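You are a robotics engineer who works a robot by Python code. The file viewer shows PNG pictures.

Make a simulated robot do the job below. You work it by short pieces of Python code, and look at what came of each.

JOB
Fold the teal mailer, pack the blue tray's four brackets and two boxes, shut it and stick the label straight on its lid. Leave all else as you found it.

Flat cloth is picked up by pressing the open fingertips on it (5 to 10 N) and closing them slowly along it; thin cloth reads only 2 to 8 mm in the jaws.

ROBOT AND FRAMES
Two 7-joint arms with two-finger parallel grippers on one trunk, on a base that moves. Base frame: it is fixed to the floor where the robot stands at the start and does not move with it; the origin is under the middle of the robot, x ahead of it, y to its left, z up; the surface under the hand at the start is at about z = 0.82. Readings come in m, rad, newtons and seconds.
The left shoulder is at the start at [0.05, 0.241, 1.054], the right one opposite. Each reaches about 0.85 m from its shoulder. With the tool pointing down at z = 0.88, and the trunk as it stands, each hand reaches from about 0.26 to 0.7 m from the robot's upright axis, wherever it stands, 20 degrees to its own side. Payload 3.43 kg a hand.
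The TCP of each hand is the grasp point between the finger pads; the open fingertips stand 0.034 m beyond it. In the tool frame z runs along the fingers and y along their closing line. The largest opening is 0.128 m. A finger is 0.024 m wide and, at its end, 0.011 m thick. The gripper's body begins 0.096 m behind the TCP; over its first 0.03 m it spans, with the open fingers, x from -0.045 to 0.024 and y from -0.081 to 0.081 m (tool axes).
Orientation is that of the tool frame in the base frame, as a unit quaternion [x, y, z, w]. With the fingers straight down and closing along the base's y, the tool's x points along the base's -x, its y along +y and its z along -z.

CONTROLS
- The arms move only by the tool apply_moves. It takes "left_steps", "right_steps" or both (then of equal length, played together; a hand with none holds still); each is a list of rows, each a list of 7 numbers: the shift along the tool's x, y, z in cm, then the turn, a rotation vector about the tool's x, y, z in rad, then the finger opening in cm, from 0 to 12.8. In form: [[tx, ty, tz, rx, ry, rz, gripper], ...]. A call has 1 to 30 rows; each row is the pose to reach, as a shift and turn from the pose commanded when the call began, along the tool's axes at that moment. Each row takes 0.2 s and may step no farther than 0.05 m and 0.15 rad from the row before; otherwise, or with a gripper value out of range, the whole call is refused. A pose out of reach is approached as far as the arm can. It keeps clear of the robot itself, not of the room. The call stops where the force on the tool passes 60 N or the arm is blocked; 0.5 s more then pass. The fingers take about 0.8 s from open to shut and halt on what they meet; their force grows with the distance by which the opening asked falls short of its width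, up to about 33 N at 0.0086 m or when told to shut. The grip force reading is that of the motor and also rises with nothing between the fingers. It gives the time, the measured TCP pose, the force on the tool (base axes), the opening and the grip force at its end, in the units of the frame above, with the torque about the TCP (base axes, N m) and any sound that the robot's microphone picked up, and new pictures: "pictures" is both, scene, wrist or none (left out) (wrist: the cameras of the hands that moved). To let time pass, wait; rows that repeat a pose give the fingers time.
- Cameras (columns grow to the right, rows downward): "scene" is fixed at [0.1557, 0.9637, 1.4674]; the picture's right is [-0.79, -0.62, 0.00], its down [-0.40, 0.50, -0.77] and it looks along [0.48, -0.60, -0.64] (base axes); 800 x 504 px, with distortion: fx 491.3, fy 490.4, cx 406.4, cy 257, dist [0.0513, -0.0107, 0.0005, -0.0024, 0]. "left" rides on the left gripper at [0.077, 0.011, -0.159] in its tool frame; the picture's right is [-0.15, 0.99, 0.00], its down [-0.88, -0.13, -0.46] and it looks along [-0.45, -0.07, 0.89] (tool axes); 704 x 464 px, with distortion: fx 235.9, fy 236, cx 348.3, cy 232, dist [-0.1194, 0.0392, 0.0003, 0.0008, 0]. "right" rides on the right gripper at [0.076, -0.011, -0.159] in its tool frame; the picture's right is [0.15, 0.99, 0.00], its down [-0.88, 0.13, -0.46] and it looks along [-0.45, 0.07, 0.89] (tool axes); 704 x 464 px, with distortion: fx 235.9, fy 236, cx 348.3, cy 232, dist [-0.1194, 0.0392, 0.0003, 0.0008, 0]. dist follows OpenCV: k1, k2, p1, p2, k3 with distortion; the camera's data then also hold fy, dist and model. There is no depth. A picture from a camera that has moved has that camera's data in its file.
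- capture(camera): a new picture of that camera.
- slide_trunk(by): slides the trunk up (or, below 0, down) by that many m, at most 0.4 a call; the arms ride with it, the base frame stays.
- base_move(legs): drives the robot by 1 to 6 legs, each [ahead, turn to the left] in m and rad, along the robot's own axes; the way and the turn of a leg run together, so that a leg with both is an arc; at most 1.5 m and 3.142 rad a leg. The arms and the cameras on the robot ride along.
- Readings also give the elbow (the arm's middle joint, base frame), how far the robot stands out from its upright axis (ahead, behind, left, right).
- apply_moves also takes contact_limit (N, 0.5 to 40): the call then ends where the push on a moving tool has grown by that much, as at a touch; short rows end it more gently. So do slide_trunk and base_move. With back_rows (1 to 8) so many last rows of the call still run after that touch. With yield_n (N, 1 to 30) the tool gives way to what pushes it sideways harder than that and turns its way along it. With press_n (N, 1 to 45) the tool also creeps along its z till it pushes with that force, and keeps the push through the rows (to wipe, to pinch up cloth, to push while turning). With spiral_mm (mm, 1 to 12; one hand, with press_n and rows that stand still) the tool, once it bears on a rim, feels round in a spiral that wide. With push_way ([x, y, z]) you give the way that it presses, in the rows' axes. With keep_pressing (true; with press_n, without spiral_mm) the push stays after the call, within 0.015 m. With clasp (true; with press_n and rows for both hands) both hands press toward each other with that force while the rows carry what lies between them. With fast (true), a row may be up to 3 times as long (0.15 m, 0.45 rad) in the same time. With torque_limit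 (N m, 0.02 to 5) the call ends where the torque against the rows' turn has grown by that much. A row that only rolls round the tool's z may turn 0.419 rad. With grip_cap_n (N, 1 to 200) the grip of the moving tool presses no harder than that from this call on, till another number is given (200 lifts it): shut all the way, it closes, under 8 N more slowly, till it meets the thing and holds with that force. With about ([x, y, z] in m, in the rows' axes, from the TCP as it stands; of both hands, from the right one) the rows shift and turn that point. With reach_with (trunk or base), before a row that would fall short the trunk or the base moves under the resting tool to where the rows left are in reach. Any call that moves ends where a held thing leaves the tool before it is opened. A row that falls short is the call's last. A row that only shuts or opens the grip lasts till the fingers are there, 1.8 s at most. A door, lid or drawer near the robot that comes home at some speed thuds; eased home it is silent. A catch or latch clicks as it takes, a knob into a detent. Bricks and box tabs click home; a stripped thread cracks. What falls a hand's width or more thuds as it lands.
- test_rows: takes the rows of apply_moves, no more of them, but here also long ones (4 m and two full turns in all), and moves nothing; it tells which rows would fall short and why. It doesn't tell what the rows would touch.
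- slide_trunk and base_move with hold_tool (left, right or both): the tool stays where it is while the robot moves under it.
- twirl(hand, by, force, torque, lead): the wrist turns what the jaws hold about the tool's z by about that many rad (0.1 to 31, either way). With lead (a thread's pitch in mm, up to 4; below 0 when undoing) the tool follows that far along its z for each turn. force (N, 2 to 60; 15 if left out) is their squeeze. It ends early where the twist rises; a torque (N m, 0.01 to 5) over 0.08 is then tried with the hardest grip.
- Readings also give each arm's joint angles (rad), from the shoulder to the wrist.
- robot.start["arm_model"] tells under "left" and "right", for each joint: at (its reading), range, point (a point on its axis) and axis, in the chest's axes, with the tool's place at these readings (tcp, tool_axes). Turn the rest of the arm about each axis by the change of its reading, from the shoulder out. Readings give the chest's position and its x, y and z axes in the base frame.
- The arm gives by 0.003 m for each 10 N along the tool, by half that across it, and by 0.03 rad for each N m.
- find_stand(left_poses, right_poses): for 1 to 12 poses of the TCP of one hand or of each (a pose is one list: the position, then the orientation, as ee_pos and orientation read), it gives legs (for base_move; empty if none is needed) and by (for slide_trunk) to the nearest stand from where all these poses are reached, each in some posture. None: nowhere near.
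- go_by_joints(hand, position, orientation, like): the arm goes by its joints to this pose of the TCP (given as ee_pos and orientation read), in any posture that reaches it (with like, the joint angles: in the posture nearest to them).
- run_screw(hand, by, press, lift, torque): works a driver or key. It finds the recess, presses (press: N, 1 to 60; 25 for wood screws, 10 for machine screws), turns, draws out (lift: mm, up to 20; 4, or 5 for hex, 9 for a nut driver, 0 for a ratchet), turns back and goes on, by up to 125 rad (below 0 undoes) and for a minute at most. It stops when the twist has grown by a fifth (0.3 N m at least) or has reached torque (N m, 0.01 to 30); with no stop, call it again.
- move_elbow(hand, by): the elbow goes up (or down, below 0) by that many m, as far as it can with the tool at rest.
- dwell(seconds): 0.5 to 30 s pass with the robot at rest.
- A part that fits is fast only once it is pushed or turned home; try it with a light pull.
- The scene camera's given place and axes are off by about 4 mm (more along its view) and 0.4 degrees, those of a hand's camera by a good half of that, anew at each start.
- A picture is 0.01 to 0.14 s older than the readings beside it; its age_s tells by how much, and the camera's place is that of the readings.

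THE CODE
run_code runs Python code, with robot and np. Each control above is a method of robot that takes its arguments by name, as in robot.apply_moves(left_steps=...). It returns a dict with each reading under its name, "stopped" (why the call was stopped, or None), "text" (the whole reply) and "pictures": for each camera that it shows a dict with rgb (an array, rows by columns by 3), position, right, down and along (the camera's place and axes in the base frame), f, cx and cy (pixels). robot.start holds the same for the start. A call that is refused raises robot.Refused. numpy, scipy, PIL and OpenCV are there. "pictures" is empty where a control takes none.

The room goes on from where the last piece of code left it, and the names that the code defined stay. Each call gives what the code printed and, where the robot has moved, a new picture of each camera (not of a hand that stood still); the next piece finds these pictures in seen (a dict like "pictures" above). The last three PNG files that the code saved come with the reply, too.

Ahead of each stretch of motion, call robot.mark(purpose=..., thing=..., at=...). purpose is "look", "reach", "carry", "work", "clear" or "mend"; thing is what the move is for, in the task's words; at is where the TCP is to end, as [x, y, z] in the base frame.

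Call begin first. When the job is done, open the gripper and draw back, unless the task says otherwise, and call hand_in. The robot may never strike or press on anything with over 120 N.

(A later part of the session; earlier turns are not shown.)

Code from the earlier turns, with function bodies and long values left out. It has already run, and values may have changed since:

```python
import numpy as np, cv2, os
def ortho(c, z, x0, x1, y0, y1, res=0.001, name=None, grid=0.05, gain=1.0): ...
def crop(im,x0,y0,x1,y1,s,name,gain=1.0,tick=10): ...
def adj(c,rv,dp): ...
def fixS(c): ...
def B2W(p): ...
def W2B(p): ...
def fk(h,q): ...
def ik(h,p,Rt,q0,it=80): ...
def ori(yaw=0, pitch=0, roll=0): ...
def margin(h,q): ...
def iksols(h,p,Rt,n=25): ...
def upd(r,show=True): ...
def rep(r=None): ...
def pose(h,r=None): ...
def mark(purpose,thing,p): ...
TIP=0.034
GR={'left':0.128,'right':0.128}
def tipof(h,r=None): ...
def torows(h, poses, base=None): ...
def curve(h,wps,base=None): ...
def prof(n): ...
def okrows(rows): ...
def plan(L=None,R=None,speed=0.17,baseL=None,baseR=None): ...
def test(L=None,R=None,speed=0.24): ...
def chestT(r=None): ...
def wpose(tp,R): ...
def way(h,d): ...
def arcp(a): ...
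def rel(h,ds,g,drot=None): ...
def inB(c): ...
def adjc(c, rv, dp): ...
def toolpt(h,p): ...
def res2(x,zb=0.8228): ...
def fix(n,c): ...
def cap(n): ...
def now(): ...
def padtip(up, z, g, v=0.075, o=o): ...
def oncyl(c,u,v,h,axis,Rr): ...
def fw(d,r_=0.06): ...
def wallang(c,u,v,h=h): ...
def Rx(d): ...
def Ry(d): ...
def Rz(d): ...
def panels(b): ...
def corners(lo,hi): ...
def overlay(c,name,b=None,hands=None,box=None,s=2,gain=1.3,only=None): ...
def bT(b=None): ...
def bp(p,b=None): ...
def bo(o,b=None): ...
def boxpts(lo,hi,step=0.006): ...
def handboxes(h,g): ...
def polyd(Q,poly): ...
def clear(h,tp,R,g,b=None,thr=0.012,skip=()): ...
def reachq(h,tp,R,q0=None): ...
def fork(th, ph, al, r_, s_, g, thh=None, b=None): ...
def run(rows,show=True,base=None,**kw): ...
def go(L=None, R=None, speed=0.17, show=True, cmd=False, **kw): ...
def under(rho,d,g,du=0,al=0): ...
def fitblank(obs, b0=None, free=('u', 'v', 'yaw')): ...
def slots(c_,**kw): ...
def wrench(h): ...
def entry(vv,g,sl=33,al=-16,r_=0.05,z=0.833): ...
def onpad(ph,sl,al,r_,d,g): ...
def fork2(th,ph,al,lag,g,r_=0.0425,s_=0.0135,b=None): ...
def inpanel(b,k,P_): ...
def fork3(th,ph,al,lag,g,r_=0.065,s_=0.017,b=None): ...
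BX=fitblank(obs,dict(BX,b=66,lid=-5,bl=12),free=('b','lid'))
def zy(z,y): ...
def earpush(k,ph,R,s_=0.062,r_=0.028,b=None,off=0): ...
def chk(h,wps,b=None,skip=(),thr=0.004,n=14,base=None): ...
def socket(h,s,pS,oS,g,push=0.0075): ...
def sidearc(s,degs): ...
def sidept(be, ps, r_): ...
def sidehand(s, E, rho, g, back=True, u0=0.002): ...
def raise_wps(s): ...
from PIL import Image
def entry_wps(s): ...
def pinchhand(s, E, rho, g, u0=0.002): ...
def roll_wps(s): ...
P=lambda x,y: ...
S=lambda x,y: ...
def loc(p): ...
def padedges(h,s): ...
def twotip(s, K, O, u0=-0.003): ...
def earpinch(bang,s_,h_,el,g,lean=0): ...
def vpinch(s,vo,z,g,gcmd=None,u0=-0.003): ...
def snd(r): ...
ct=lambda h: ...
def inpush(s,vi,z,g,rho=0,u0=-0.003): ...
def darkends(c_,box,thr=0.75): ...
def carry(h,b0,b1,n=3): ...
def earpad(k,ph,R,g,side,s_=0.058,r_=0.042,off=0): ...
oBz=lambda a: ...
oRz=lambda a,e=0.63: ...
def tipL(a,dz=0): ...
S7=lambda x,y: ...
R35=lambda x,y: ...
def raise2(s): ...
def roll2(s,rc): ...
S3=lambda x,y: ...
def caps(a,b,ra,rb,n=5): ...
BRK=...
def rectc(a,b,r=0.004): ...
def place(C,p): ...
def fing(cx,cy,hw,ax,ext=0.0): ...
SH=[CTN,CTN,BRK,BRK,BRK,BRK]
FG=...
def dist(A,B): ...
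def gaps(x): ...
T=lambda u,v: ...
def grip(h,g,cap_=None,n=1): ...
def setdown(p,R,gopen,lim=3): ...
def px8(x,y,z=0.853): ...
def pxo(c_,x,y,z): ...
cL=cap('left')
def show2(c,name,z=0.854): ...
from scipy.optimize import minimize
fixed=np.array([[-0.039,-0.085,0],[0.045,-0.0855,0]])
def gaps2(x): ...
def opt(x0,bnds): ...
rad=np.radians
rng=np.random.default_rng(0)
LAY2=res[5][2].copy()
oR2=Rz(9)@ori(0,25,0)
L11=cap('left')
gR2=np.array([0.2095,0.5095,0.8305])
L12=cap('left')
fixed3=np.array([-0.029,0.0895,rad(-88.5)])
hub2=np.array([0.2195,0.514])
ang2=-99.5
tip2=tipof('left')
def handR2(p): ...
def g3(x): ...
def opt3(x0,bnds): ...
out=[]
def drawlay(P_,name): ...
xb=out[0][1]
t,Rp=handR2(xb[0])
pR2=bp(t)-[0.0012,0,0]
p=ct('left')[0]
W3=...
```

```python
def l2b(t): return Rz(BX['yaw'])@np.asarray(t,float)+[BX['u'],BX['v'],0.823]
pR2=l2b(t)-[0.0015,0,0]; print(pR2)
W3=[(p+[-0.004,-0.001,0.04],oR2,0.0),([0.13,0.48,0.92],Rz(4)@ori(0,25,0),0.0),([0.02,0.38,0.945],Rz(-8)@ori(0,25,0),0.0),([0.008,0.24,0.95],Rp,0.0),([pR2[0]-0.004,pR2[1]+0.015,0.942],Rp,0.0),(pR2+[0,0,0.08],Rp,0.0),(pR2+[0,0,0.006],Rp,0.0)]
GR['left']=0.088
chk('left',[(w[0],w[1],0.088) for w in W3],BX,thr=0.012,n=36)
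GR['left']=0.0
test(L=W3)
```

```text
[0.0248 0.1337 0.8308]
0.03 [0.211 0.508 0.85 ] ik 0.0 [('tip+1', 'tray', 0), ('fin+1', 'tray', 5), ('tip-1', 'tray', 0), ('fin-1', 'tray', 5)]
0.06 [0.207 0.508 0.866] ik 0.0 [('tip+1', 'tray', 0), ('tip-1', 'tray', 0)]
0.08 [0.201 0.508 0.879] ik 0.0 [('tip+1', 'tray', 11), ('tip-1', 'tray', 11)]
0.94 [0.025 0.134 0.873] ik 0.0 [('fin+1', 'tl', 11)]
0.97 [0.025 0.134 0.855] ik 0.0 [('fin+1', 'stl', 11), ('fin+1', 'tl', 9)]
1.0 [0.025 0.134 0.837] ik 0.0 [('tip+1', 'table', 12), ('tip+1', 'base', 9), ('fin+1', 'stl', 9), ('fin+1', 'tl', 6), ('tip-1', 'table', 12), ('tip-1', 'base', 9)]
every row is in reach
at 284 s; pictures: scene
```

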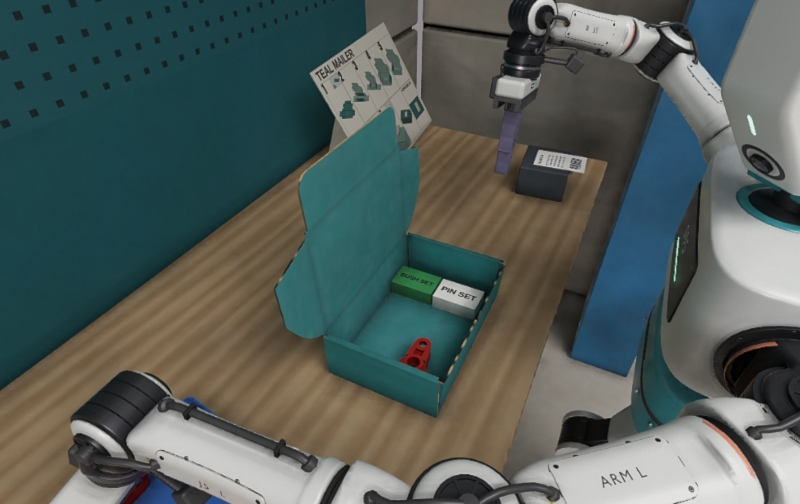

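```python
mark('carry','red bracket',pR2-TIP*Rp[:,2])
r=go(L=W3,speed=0.24,cmd=True)
print(wrench('left'))
if not r['stopped'] and np.linalg.norm(wrench('left')[0])<2.5:
    r=setdown(pR2+[0,0,0.001],Rp,0.096); print(wrench('left'), loc(tipof('left')))
L13=cap('left')
a=ortho(L13,0.854,-0.11,0.11,-0.07,0.23,0.0003,'a.png',0.02,1.8)
```

```text
t 287.2 stopped: None
 l tcp[0.0135 0.1376 0.8672] tip[0.0272 0.133  0.8364] z[ 0.401 -0.133 -0.906] y[ 0.315  0.949 -0.   ] F[-0.  -0.6 -0.7] gap 0.0879 gf 12.4 q[ 1.7   0.77 -1.66  2.03  1.29 -1.28  0.99]
 r tcp[-0.0313 -0.2268  1.0186] tip[-0.0312 -0.2208  0.9851] z[ 0.003  0.176 -0.984] y[-0.002  0.984  0.176] F[ 0.5 -0.1 -0.5] gap 0.0 gf 25.4 q[ 2.07  0.88 -1.65  1.67 -1.1   1.71 -2.3 ]
 >> left joints allow a turn about the tool's z of: [4.014, -2.094]
(array([-0.0331, -0.6074, -0.7   ]), array([-0.0195,  0.0044, -0.01  ]))
t 287.9 stopped: None
 l tcp[0.0117 0.1365 0.861 ] tip[0.0253 0.132  0.8302] z[ 0.401 -0.133 -0.906] y[ 0.313  0.95  -0.001] F[ 0.3 -0.5  0.3] gap 0.0879 gf 12.6 q[ 1.68  0.78 -1.66  2.03  1.27 -1.27  1.  ]
 r tcp[-0.0314 -0.2269  1.019 ] tip[-0.0314 -0.2208  0.9855] z[ 0.001  0.178 -0.984] y[-0.002  0.984  0.178] F[ 0.2 -0.7  0. ] gap 0.0 gf 25.6 q[ 2.07  0.88 -1.65  1.67 -1.1   1.71 -2.3 ]
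 >> left joints allow a turn about the tool's z of: [4.014, -2.094]
(array([ 0.3032, -0.4775,  0.3   ]), array([0.0456, 0.0206, 0.04  ])) [0.0262 0.0526 0.0072]
at 288 s; pictures: scene, left, a.png
```

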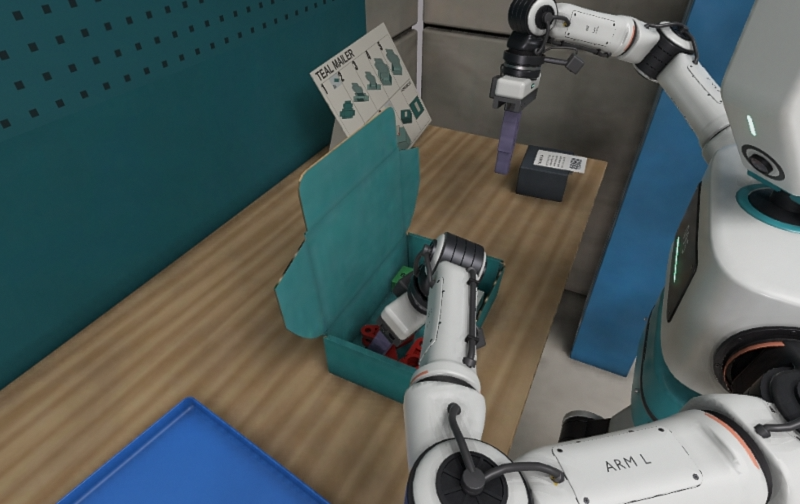

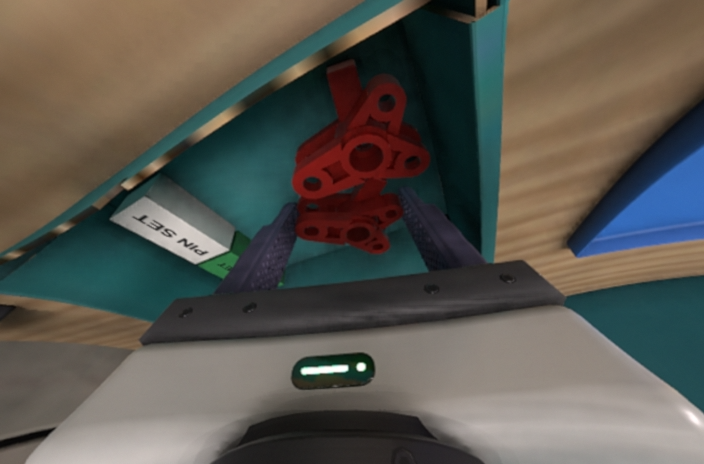

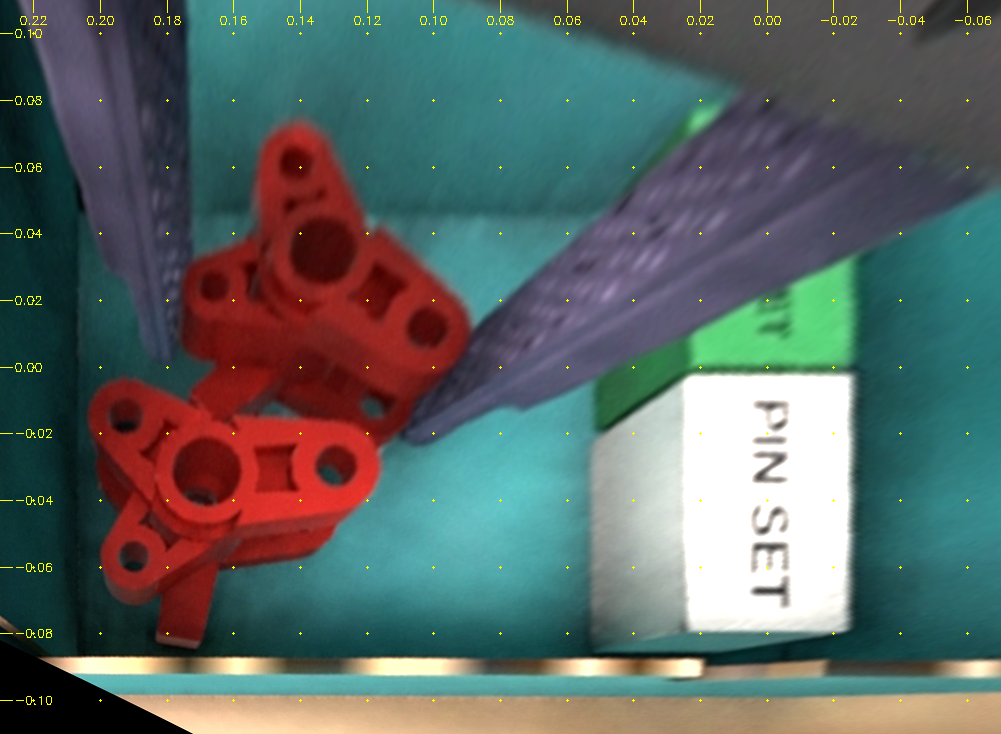

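```python
fx=np.r_[-0.030,0.0885,rad(-88.5),0.036,0.0535,rad(-126.7)]
def gaps4(x,fx=fx):
    P_=np.vstack([fixed,fx.reshape(-1,3),x.reshape(-1,3)]); S_=[place(SH[i],P_[i]) for i in range(6)]; F_=[place(FG[i],P_[i]) for i in range(6)]; g=[]
    for i in range(6-len(x)//3,6):
        A=S_[i]; g+=[0.0905-(A[:,0]+A[:,2]).max(),0.0905+(A[:,0]-A[:,2]).min()-0.004]
        A=F_[i]; g+=[0.0905-(A[:,0]+A[:,2]).max(),0.0905+(A[:,0]-A[:,2]).min()]
        for j in range(i): g+=[dist(S_[i],S_[j]),dist(F_[i],S_[j])+0.001]
    return np.array(g)
def optg(fn,x0,bnds):
    n=len(x0); z0=np.r_[x0.ravel(),fn(x0.ravel()).min()]; sc=np.r_[np.tile([100,100,3],n),100]
    r=minimize(lambda z:-z[-1],z0*sc,constraints={'type':'ineq','fun':lambda z:100*fn((z/sc)[:-1])-z[-1]},bounds=[(a*s,b*s) for (a,b),s in zip(bnds+[(-1,1)],sc)],method='SLSQP',options={'maxiter':60})
    x=(r.x/sc)[:-1]; return fn(x).min(),x.reshape(n,3)
out=[]
for k in range(8):
    x0=xb[1:]+rng.normal(size=(2,3))*[0.005,0.005,0.3]*(k>0)
    g,x=optg(gaps4,x0,[(-.07,.07),(-.1,.12),(rad(-35),rad(50)),(-.07,.07),(-.1,.12),(rad(-140),rad(-40))]); out.append((g,x)); print(round(g,4),np.round(x[:,:2],4).tolist(),np.round(np.degrees(x[:,2])))
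# rim of the tray near O2, two views
a=ortho(L11,0.844,0.04,0.18,0.50,0.63,0.0003,None,0.02,1.2); b=ortho(L12,0.844,0.04,0.18,0.50,0.63,0.0003,None,0.02,1.2)
Image.fromarray(np.hstack([a,b])).save('a.png')
a=ortho(L11,0.854,0.04,0.18,0.50,0.63,0.0003,None,0.02,1.2); b=ortho(cL,0.854,0.04,0.18,0.50,0.63,0.0003,None,0.02,1.2)
Image.fromarray(np.hstack([a,b])).save('b.png')
```

```text
0.0042 [[0.0378, -0.0108], [-0.0317, -0.003]] [ 29. -83.]
0.0042 [[0.0378, -0.0108], [-0.0328, -0.004]] [ 29. -86.]
0.0042 [[0.0378, -0.0108], [-0.033, -0.0043]] [ 29. -80.]
0.0034 [[0.0388, -0.0111], [-0.0374, -0.0093]] [ 27. -62.]
0.0042 [[0.0378, -0.0108], [-0.0316, -0.0043]] [ 29. -81.]
0.0036 [[0.0381, -0.0162], [-0.0337, -0.0078]] [  41. -120.]
0.0042 [[0.0378, -0.0108], [-0.0321, -0.0024]] [ 29. -87.]
0.0034 [[0.0388, -0.0111], [-0.0374, -0.0093]] [ 27. -62.]
at 288 s; pictures: a.png, b.png
```

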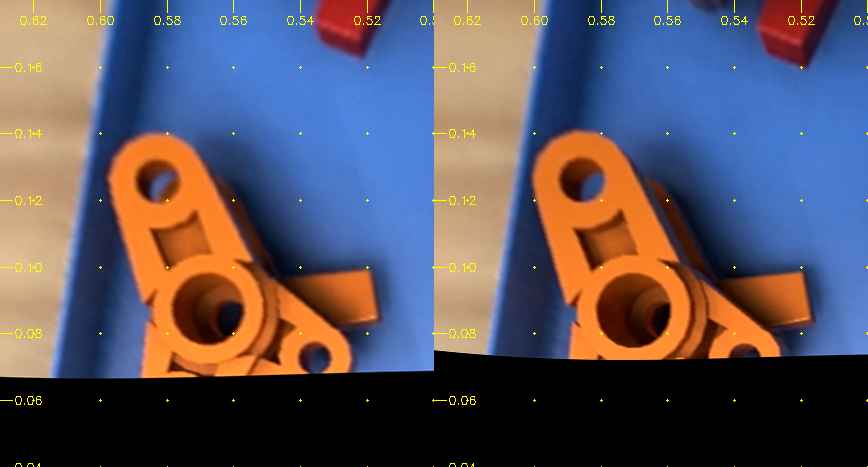

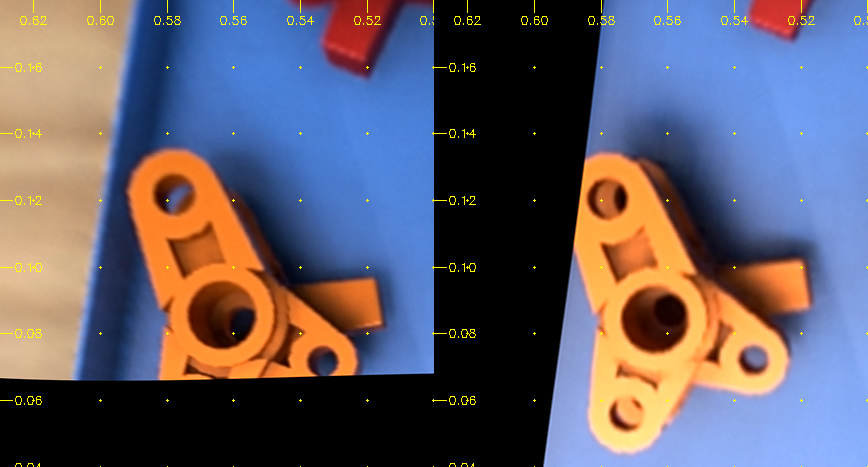

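```python
aO2=23.7; hubO2=np.array([0.085,0.562,0])
oO2=Rz(aO2)@ori(0,22,0)
gO2=hubO2+Rz(aO2)@np.array([0.032,-0.0015,0.842])
hO2=gO2+[-0.008,-0.004,0.045]
p=ct('left')[0]; print(p,gO2)
W4=[(p+[0,0,0.04],Rp,0.095),(p+[-0.004,-0.002,0.11],Rp,0.085),([0.0,0.25,0.952],Rz(-5)@ori(0,24,0),0.065),([0.025,0.42,0.94],Rz(12)@ori(0,22,0),0.045),(hO2+[-0.02,-0.03,0.02],oO2,0.038),(hO2,oO2,0.038)]
g0=GR['left']; GR['left']=0.095
chk('left',W4,BX,thr=0.008,n=36)
test(L=W4+[(gO2,oO2,0.038)])
GR['left']=g0
```

```text
[0.0248 0.1337 0.8288] [0.1149 0.5735 0.842 ]
0.03 [0.025 0.133 0.846] ik 0.0 [('fin+1', 'stl', 7), ('fin+1', 'tl', 5)]
0.06 [0.025 0.134 0.862] ik 0.0 [('fin+1', 'tl', 6)]
every row is in reach
at 288 s; pictures: scene
```

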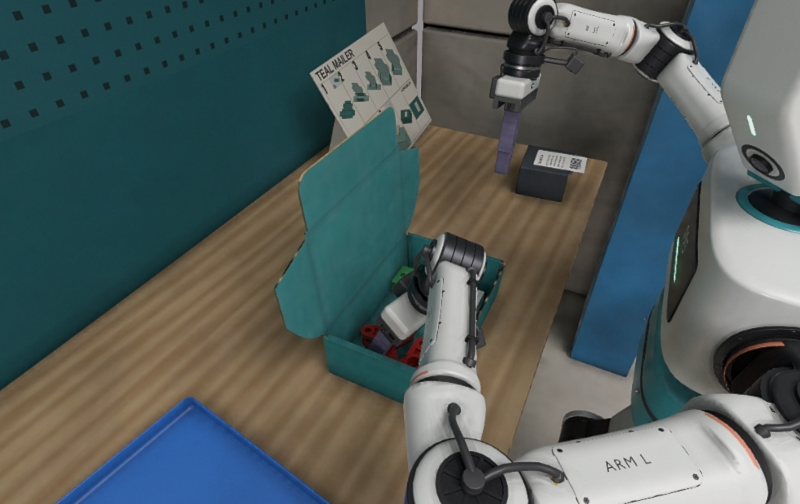

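```python
mark('clear','red bracket',p+[0,0,0.11]-TIP*Rp[:,2])
grip('left',0.095)
mark('reach','orange bracket',gO2-TIP*oO2[:,2])
r=go(L=W4,speed=0.26,cmd=True)
L14=cap('left')
a=ortho(L14,0.854,0.02,0.18,0.50,0.64,0.0003,None,0.02,1.2); b=ortho(L14,0.844,0.02,0.18,0.50,0.64,0.0003,None,0.02,1.2)
Image.fromarray(np.hstack([a,b])).save('a.png')
S14=cap('scene'); crop(S14['rgb'],300,220,520,420,5,'b.png',1.5)
```

```text
t 288.7 stopped: None
 l tcp[0.0123 0.1385 0.8596] tip[0.026  0.1341 0.8288] z[ 0.401 -0.131 -0.906] y[0.314 0.949 0.002] F[ 0.3 -0.1  0.3] gap 0.0946 gf 0.1 q[ 1.68  0.78 -1.66  2.03  1.27 -1.27  1.  ]
 r tcp[-0.0314 -0.2269  1.0189] tip[-0.0313 -0.2209  0.9854] z[ 0.003  0.176 -0.984] y[-0.002  0.984  0.176] F[ 0.2 -0.2 -0.3] gap 0.0 gf 26.1 q[ 2.07  0.88 -1.65  1.67 -1.1   1.71 -2.3 ]
 >> left joints allow a turn about the tool's z of: [4.014, -2.094]
t 292.5 stopped: None
 l tcp[0.0978 0.5649 0.9193] tip[0.1094 0.5699 0.8877] z[ 0.341  0.148 -0.928] y[-0.395  0.919  0.001] F[-0.5 -1.  -0.3] gap 0.0375 gf 0.2 q[ 1.76  1.12 -1.61  1.14  1.44 -1.38  0.43]
 r tcp[-0.0314 -0.2268  1.0189] tip[-0.0313 -0.2208  0.9854] z[ 0.003  0.176 -0.984] y[-0.002  0.984  0.176] F[ 0.6  0.8 -0.8] gap 0.0 gf 25.3 q[ 2.07  0.88 -1.65  1.67 -1.1   1.71 -2.3 ]
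 >> left joints allow a turn about the tool's z of: [3.316, -2.443]
at 293 s; pictures: scene, left, a.png, b.png
```

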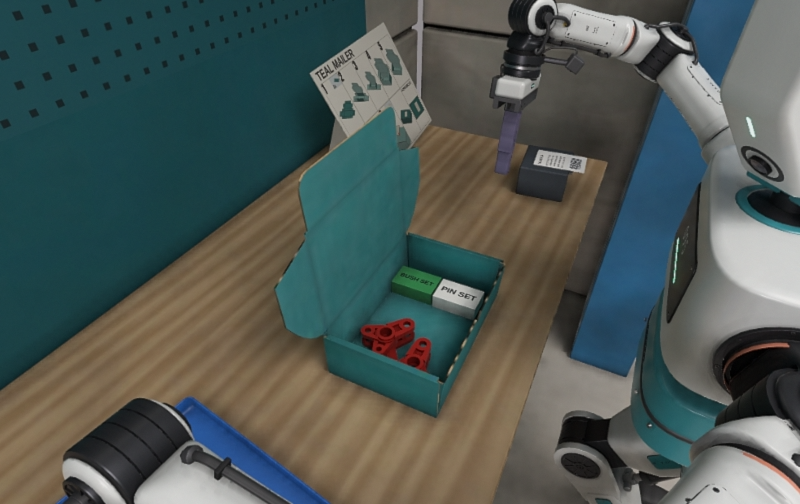

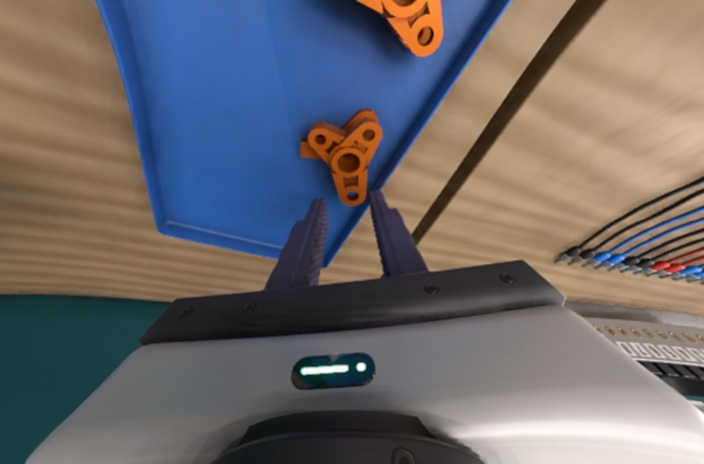

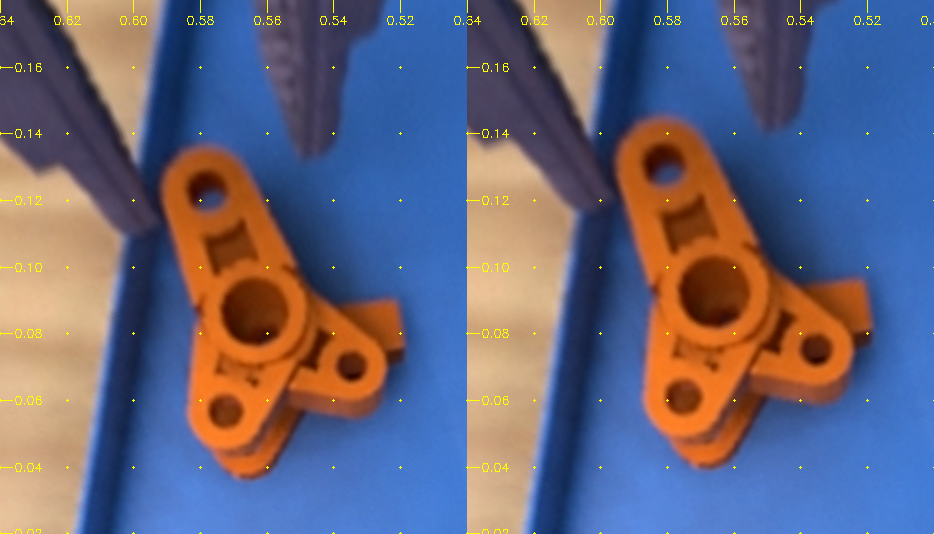

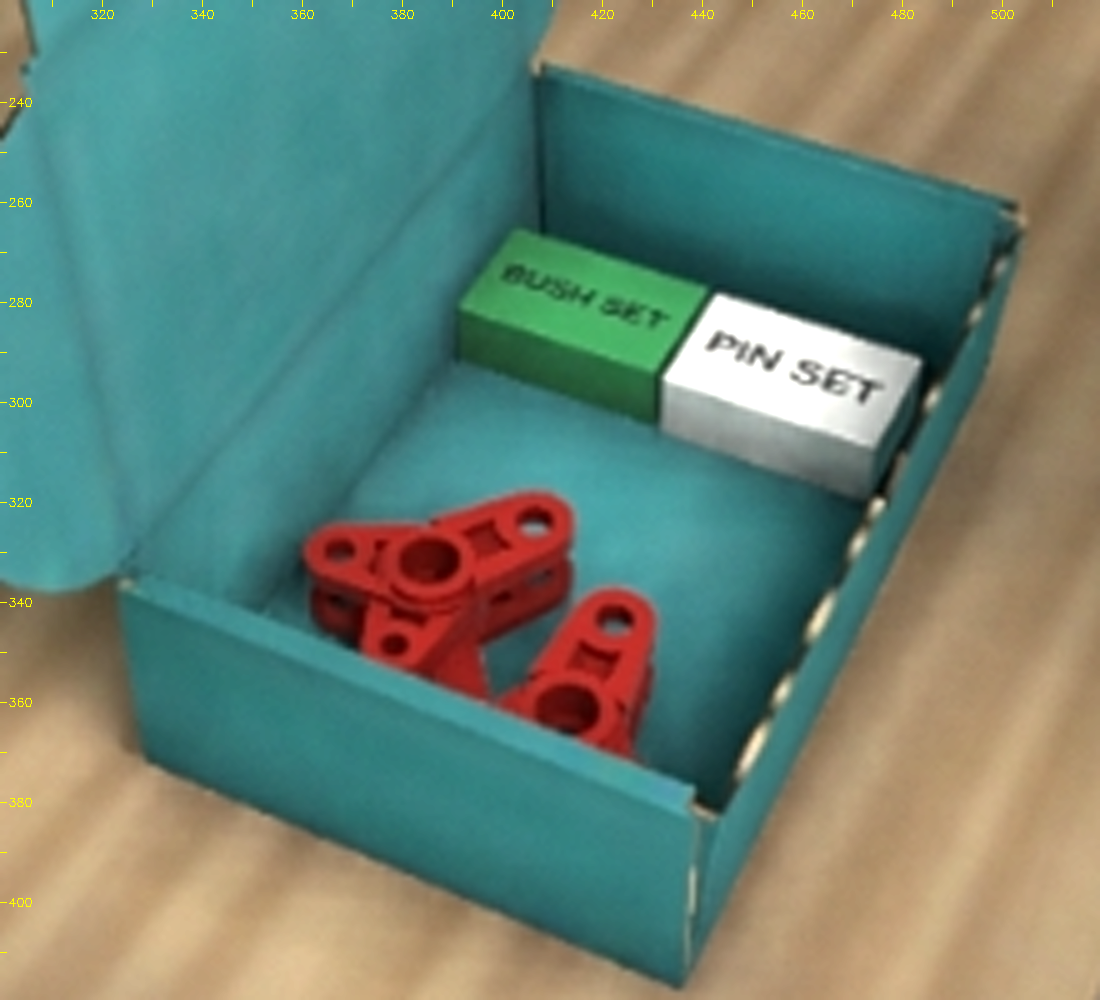

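```python
gO2=np.array([0.1128,0.573,0.841]); oO2=Rz(22.5)@ori(0,22,0)
r=go(L=[(gO2,oO2,0.038)],speed=0.07,cmd=True)
print(wrench('left'))
if np.linalg.norm(wrench('left')[0])<3:
    r=grip('left',0.0,18)
    print(tipof('left'),wrench('left'))
L15=cap('left')
a=ortho(L15,0.854,0.02,0.18,0.50,0.64,0.0002,'a.png',0.02,1.3)
```

```text
t 293.9 stopped: None
 l tcp[0.1042 0.5672 0.872 ] tip[0.1159 0.5723 0.8404] z[ 0.342  0.148 -0.928] y[-0.384  0.923  0.006] F[ 0.4  0.5 -0.6] gap 0.0375 gf 0.0 q[ 1.66  1.11 -1.62  1.12  1.44 -1.27  0.41]
 r tcp[-0.0313 -0.2268  1.0189] tip[-0.0312 -0.2208  0.9854] z[ 0.003  0.176 -0.984] y[-0.002  0.984  0.176] F[-0.3  0.3  0.1] gap 0.0 gf 26.3 q[ 2.07  0.88 -1.65  1.67 -1.1   1.71 -2.3 ]
 >> left joints allow a turn about the tool's z of: [3.316, -2.618]
(array([ 0.4235,  0.5202, -0.6   ]), array([-0.0119, -0.0076,  0.01  ]))
t 295.3 stopped: None
 l tcp[0.1034 0.5674 0.8719] tip[0.115  0.5724 0.8403] z[ 0.342  0.146 -0.928] y[-0.382  0.924  0.004] F[-0.9 -0.6  0. ] gap 0.0263 gf 16.6 q[ 1.66  1.12 -1.61  1.12  1.44 -1.27  0.41]
 r tcp[-0.0314 -0.2268  1.0189] tip[-0.0313 -0.2208  0.9854] z[ 0.003  0.176 -0.984] y[-0.002  0.984  0.176] F[ 0.2 -0.4 -0.4] gap 0.0 gf 26.3 q[ 2.07  0.88 -1.65  1.67 -1.1   1.71 -2.3 ]
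 >> left joints allow a turn about the tool's z of: [3.316, -2.618]
[0.115  0.5724 0.8403] (array([-0.8575, -0.6283,  0.    ]), array([ 0.0032, -0.0315,  0.02  ]))
at 295 s; pictures: scene, left, a.png
```

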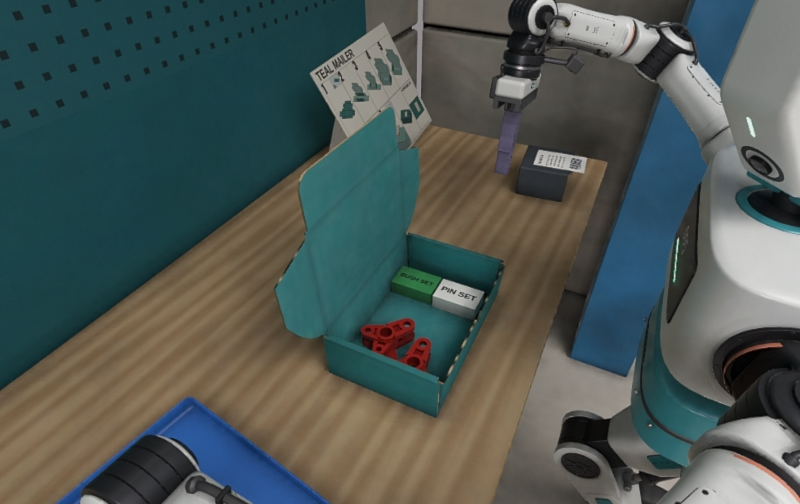

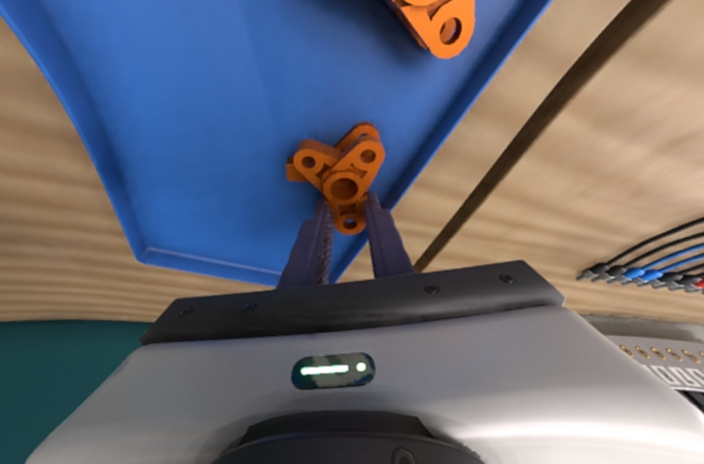

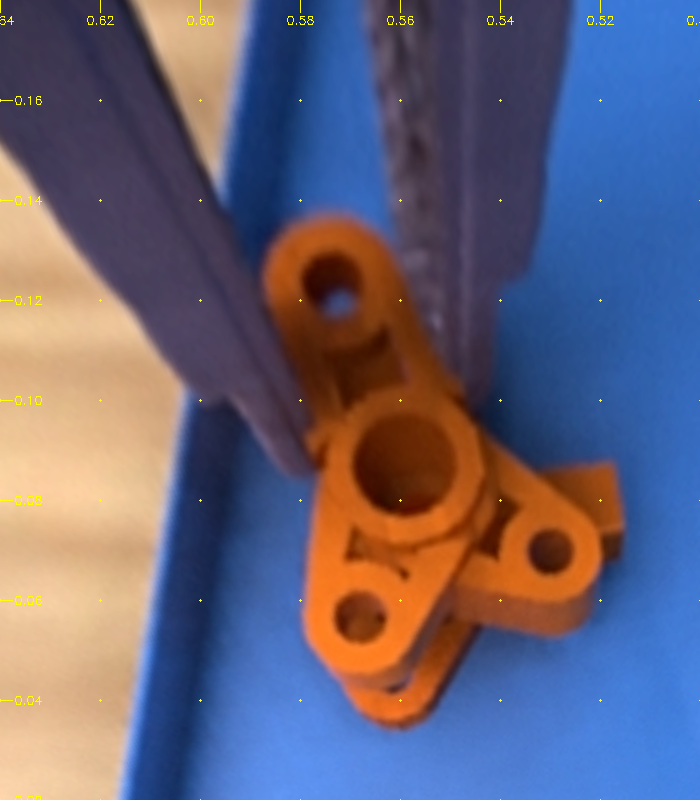

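```python
oPO2=Rz(30)@ori(0,22,0); pO2=np.array([0.0625,0.0865,0.8405])
p=ct('left')[0]
W5=[(p+[-0.002,-0.003,0.04],oO2,0.0),([0.06,0.50,0.93],oO2,0.0),([0.025,0.38,0.955],oO2,0.0),([0.025,0.24,0.96],oPO2,0.0),([pO2[0]-0.012,pO2[1]+0.025,0.95],oPO2,0.0),(pO2+[-0.001,0,0.075],oPO2,0.0),(pO2+[0,0,0.043],oPO2,0.0)]
GR['left']=0.027
chk('left',[(w[0],w[1],0.027) for w in W5]+[(pO2,oPO2,0.034)],BX,thr=0.014,n=36)
GR['left']=0.0
test(L=W5+[(pO2,oPO2,0.0)])
```

```text
0.03 [0.114 0.572 0.861] ik 0.0 [('tip+1', 'tray', 0), ('tip-1', 'tray', 0)]
0.06 [0.111 0.57  0.878] ik 0.0 [('tip+1', 'tray', 10), ('tip-1', 'tray', 10)]
0.89 [0.062 0.086 0.914] ik 0.0 [('tip-1', 'lid', 13)]
0.92 [0.062 0.086 0.896] ik 0.0 [('tip-1', 'b', 11), ('tip-1', 'lid', 13)]
0.94 [0.062 0.086 0.877] ik 0.0 [('tip-1', 'b', 9)]
0.97 [0.062 0.086 0.859] ik 0.0 [('tip-1', 'b', 7)]
1.0 [0.062 0.086 0.84 ] ik 0.0 [('tip+1', 'base', 13), ('tip-1', 'base', 13), ('tip-1', 'b', 5), ('fin-1', 'b', 12)]
every row is in reach
at 295 s; pictures: scene
```

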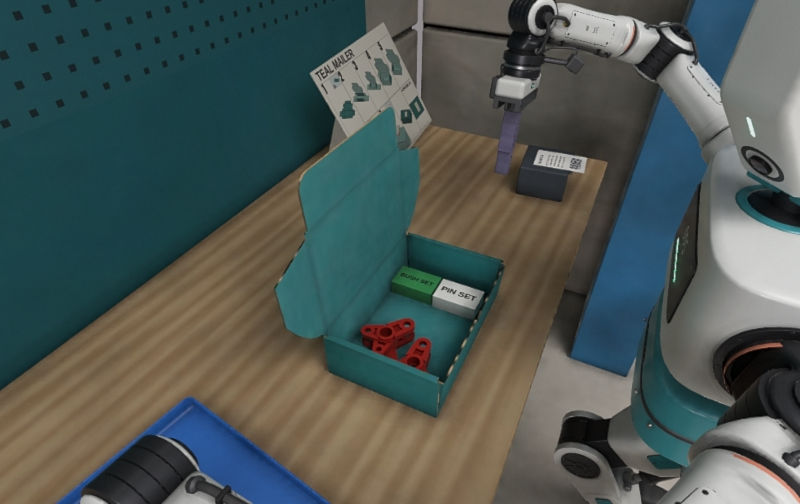

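```python
mark('carry','orange bracket',pO2-TIP*oPO2[:,2])
r=go(L=W5,speed=0.24,cmd=True)
L16=cap('left')
def laydraw(c,name,held,z=0.854,gain=1.8,box=(-0.11,0.11,-0.07,0.23),res=0.0003):
    im=ortho(c,z,*box,res,None,0.02,gain).copy()
    for C,P_ in held:
        for x,y,r_ in place(C,P_):
            q=l2b([x,y,0]); cv2.circle(im,(int((box[3]-q[1])/res),int((box[1]-q[0])/res)),int(r_/res),(255,255,0),1)
    Image.fromarray(im).save(name)
tp=tipof('left'); hb=loc(tp)[:2]-(Rz(7.5)@[0.0288,0.0134,0])[:2]; print(hb)
laydraw(L16,'a.png',[(BRK,(hb[0],hb[1],rad(29)))])
```

```text
t 298.9 stopped: None
 l tcp[0.0531 0.0796 0.9158] tip[0.0641 0.086  0.8843] z[ 0.325  0.188 -0.927] y[-0.498  0.867  0.002] F[ 0.3  0.2 -0.6] gap 0.0261 gf 15.9 q[ 1.8   0.29 -1.65  1.56  1.42 -1.64  1.76]
 r tcp[-0.0314 -0.2268  1.0189] tip[-0.0313 -0.2208  0.9854] z[ 0.003  0.176 -0.984] y[-0.002  0.984  0.176] F[ 0.2 -0.1  1.4] gap 0.0 gf 25.8 q[ 2.07  0.88 -1.65  1.67 -1.1   1.71 -2.3 ]
 >> left joints allow a turn about the tool's z of: [4.712, -1.222]
[ 0.0383 -0.0104]
at 299 s; pictures: scene, left, a.png
```

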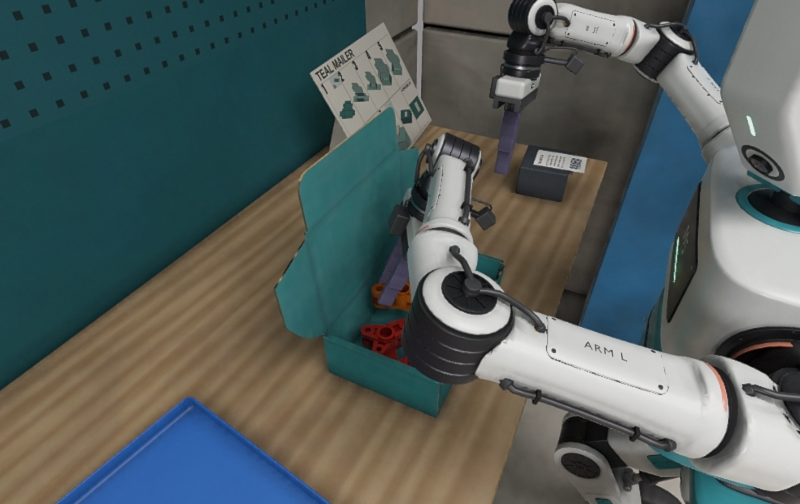

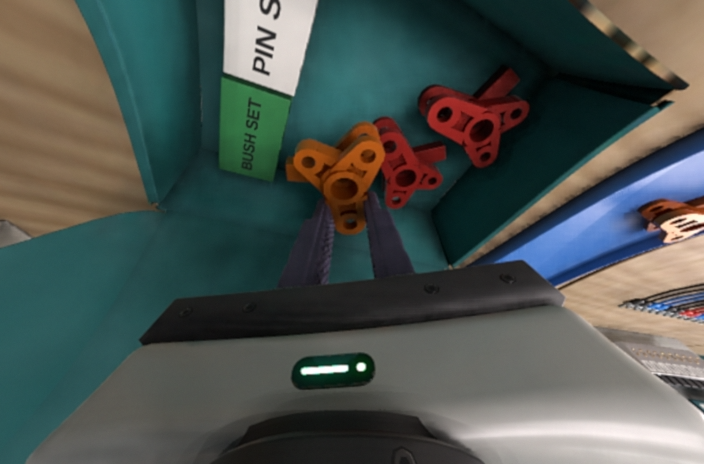

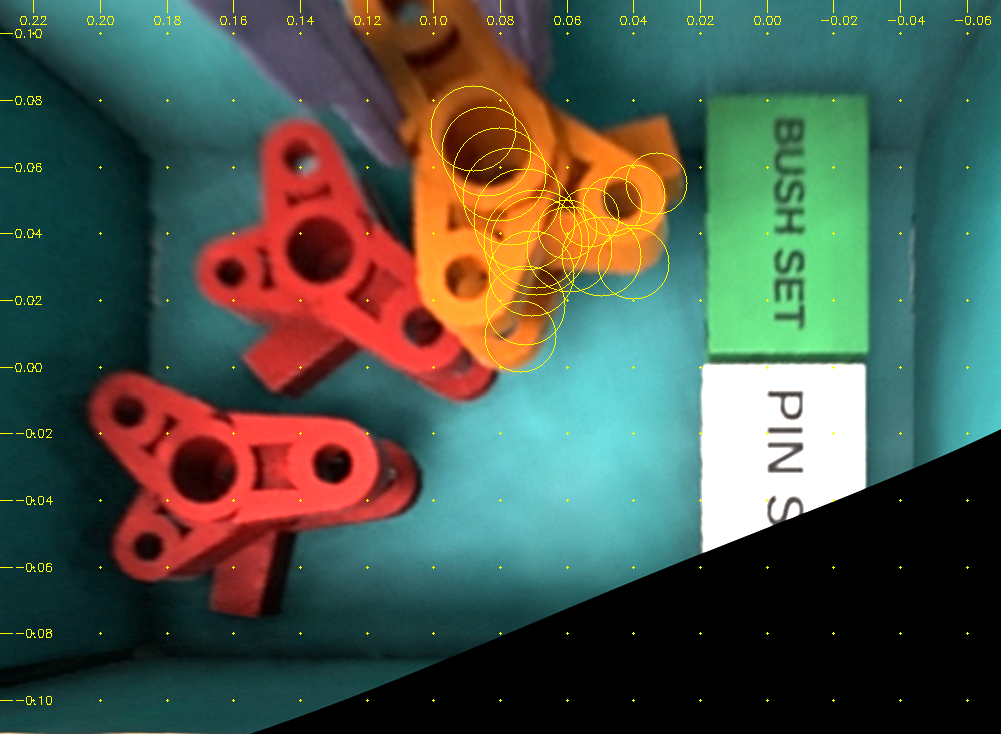

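```python
r=go(L=[(pO2+[0,0,0.006],oPO2,0.0)],speed=0.09,cmd=True)
print(wrench('left'))
if not r['stopped'] and np.linalg.norm(wrench('left')[0])<2.5:
    r=setdown(pO2+[0,0,0.001],oPO2,0.033); print(wrench('left'), loc(tipof('left')))
L17=cap('left')
laydraw(L17,'a.png',[(BRK,(-0.0325,-0.004,rad(-86)))])
# next reach, dry run
oO1=ori(-90,0,0); gO1=np.array([-0.0405,0.533,0.828])
p=ct('left')[0]
W6=[(p+[-0.003,-0.001,0.04],oPO2,0.034),(p+[-0.02,0.0,0.11],Rz(25)@ori(0,20,0),0.036),([0.0,0.24,0.96],Rz(-15)@ori(0,12,0),0.04),([-0.035,0.42,0.935],Rz(-65)@ori(0,4,0),0.046),(gO1+[0,-0.008,0.06],oO1,0.046),(gO1,oO1,0.046)]
g0=GR['left']; GR['left']=0.033
chk('left',W6,BX,thr=0.008,n=36)
test(L=W6)
GR['left']=g0
```

```text
t 300.1 stopped: None
 l tcp[0.0515 0.08   0.8777] tip[0.0626 0.0864 0.8462] z[ 0.325  0.188 -0.927] y[-0.498  0.867  0.002] F[ 0.6  0.2 -1.2] gap 0.0261 gf 15.8 q[ 1.74  0.3  -1.68  1.58  1.36 -1.6   1.8 ]
 r tcp[-0.0313 -0.2268  1.0188] tip[-0.0312 -0.2208  0.9853] z[ 0.003  0.176 -0.984] y[-0.002  0.984  0.176] F[ 0.4  0.  -0.3] gap 0.0 gf 26.2 q[ 2.07  0.88 -1.65  1.67 -1.1   1.71 -2.3 ]
 >> left joints allow a turn about the tool's z of: [4.712, -1.222]
(array([ 0.5534,  0.1839, -1.2   ]), array([ 0.0086, -0.0532,  0.05  ]))
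t 300.9 stopped: None
 l tcp[0.0523 0.0793 0.8709] tip[0.0633 0.0857 0.8394] z[ 0.325  0.188 -0.927] y[-0.498  0.867  0.002] F[-0.1 -0.5  0.9] gap 0.0261 gf 15.6 q[ 1.74  0.3  -1.7   1.58  1.35 -1.58  1.8 ]
 r tcp[-0.0316 -0.2268  1.019 ] tip[-0.0315 -0.2208  0.9855] z[ 0.003  0.176 -0.984] y[-0.002  0.984  0.176] F[0.7 0.3 0. ] gap 0.0 gf 26.0 q[ 2.07  0.88 -1.65  1.67 -1.1   1.71 -2.3 ]
 >> left joints allow a turn about the tool's z of: [4.712, -1.222]
(array([-0.1089, -0.488 ,  0.9   ]), array([0.012 , 0.0998, 0.04  ])) [0.0643 0.0063 0.0164]
0.03 [0.062 0.086 0.861] ik 0.0 [('tip-1', 'b', 7)]
0.97 [-0.04   0.532  0.854] ik 0.0 [('tip+1', 'tray', 0), ('tip-1', 'tray', 0)]
1.0 [-0.04   0.533  0.828] ik 0.0 [('tip+1', 'tray', 0), ('fin+1', 'tray', 0), ('tip-1', 'tray', 0), ('fin-1', 'tray', 0)]
every row is in reach
at 301 s; pictures: scene, left, a.png
```

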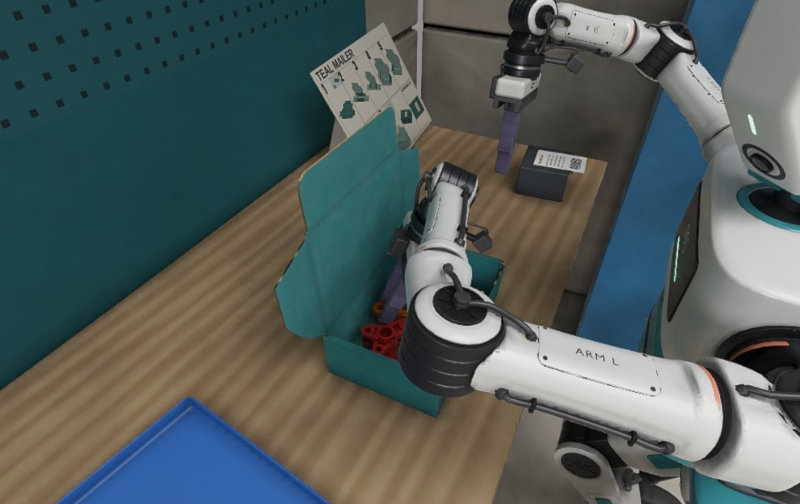

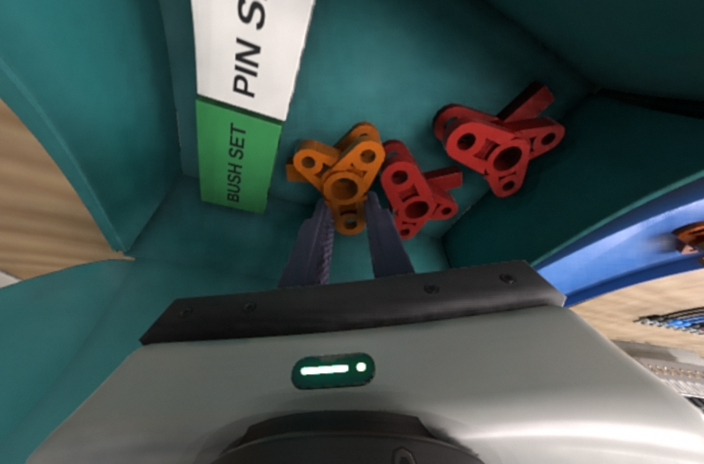

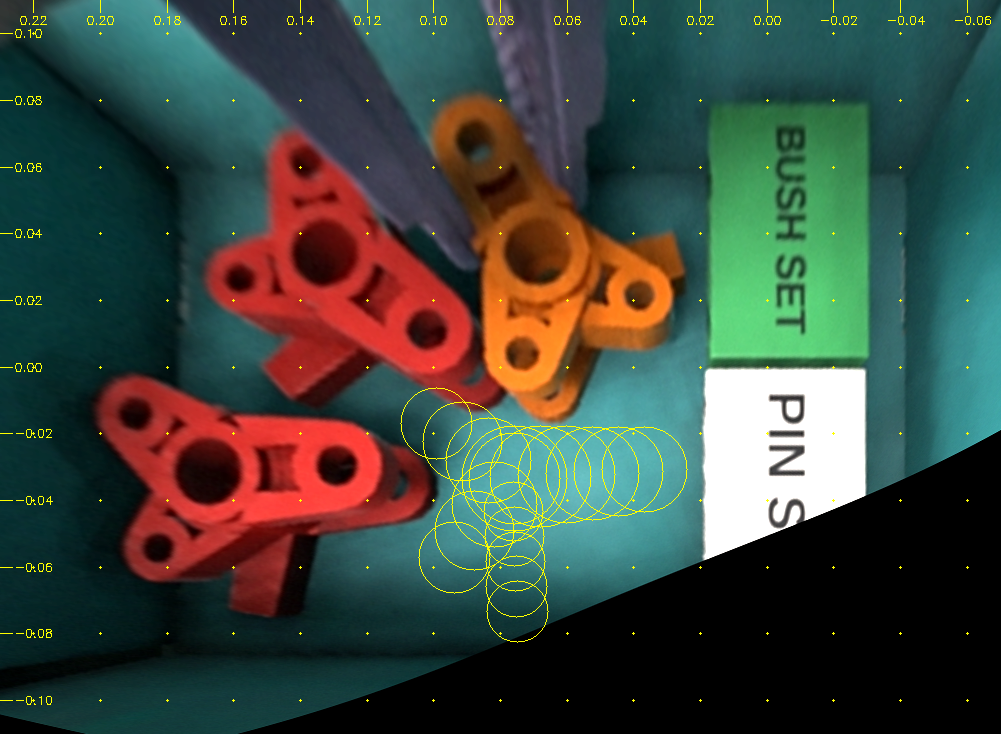

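```python
mark('clear','orange bracket',p+[-0.02,0,0.11]-TIP*oPO2[:,2])
grip('left',0.033)
mark('reach','orange bracket',gO1+[0,0,TIP])
r=go(L=W6[:-1],speed=0.26,cmd=True)
L18=cap('left')
a=ortho(L18,0.854,-0.12,0.03,0.48,0.64,0.0002,'a.png',0.02,1.1)
fx2=np.r_[fx,0.0372,-0.0108,rad(29)]
def gaps5(x):
    g=gaps4(x,fx2); g[1]-=0.003; return g
for k,a0 in enumerate((-85,-100,-120,-60)):
    g,x=optg(gaps5,np.array([[-0.032,-0.004,rad(a0)]]),[(-.07,.07),(-.1,.12),(rad(-140),rad(-40))]); print(round(g,4),np.round(x[:,:2],4).tolist(),np.round(np.degrees(x[:,2])),np.round(gaps4(x.ravel(),fx2),4))
```

```text
t 301.6 stopped: None
 l tcp[0.0514 0.0785 0.8697] tip[0.0624 0.085  0.8382] z[ 0.325  0.192 -0.926] y[-0.497  0.868  0.006] F[-0.4  0.3 -0.1] gap 0.0332 gf 0.0 q[ 1.74  0.29 -1.7   1.59  1.35 -1.58  1.81]
 r tcp[-0.0314 -0.2269  1.0188] tip[-0.0314 -0.2208  0.9853] z[ 0.001  0.178 -0.984] y[-0.002  0.984  0.178] F[-0.2  1.2  0.3] gap 0.0 gf 25.8 q[ 2.07  0.88 -1.65  1.67 -1.1   1.71 -2.3 ]
 >> left joints allow a turn about the tool's z of: [4.712, -1.222]
t 306.4 stopped: None
 l tcp[-0.0382  0.5248  0.9221] tip[-0.0383  0.5248  0.8881] z[-0.002 -0.001 -1.   ] y[ 1.    -0.007 -0.002] F[0.  0.  0.5] gap 0.045 gf 0.1 q[ 1.7   1.3  -1.43  1.4   1.56 -1.83 -1.47]
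 r tcp[-0.0313 -0.2269  1.0188] tip[-0.0313 -0.2209  0.9853] z[ 0.001  0.178 -0.984] y[-0.002  0.984  0.178] F[-0.3 -0.5 -0.7] gap 0.0 gf 26.1 q[ 2.07  0.89 -1.65  1.67 -1.1   1.71 -2.3 ]
 >> left joints allow a turn about the tool's z of: [1.396, -4.363]
0.0039 [[-0.0302, -0.0045]] [-83.] [0.0946 0.0069 0.0854 0.0321 0.0039 0.0135 0.0234 0.0218 0.0086 0.0586 0.0039 0.0292 0.011  0.0039]
0.0039 [[-0.0302, -0.0045]] [-83.] [0.0946 0.0069 0.0854 0.0321 0.0039 0.0135 0.0234 0.0218 0.0086 0.0586 0.0039 0.0292 0.011  0.0039]
0.0031 [[-0.0384, 0.0002]] [-123.] [0.0906 0.0061 0.1131 0.0059 0.0145 0.0124 0.057  0.041  0.0031 0.0505 0.0031 0.0503 0.0031 0.0296]
0.0039 [[-0.0302, -0.0045]] [-83.] [0.0946 0.0069 0.0854 0.0321 0.0039 0.0135 0.0234 0.0218 0.0086 0.0586 0.0039 0.0292 0.011  0.0039]
at 306 s; pictures: scene, left, a.png
```

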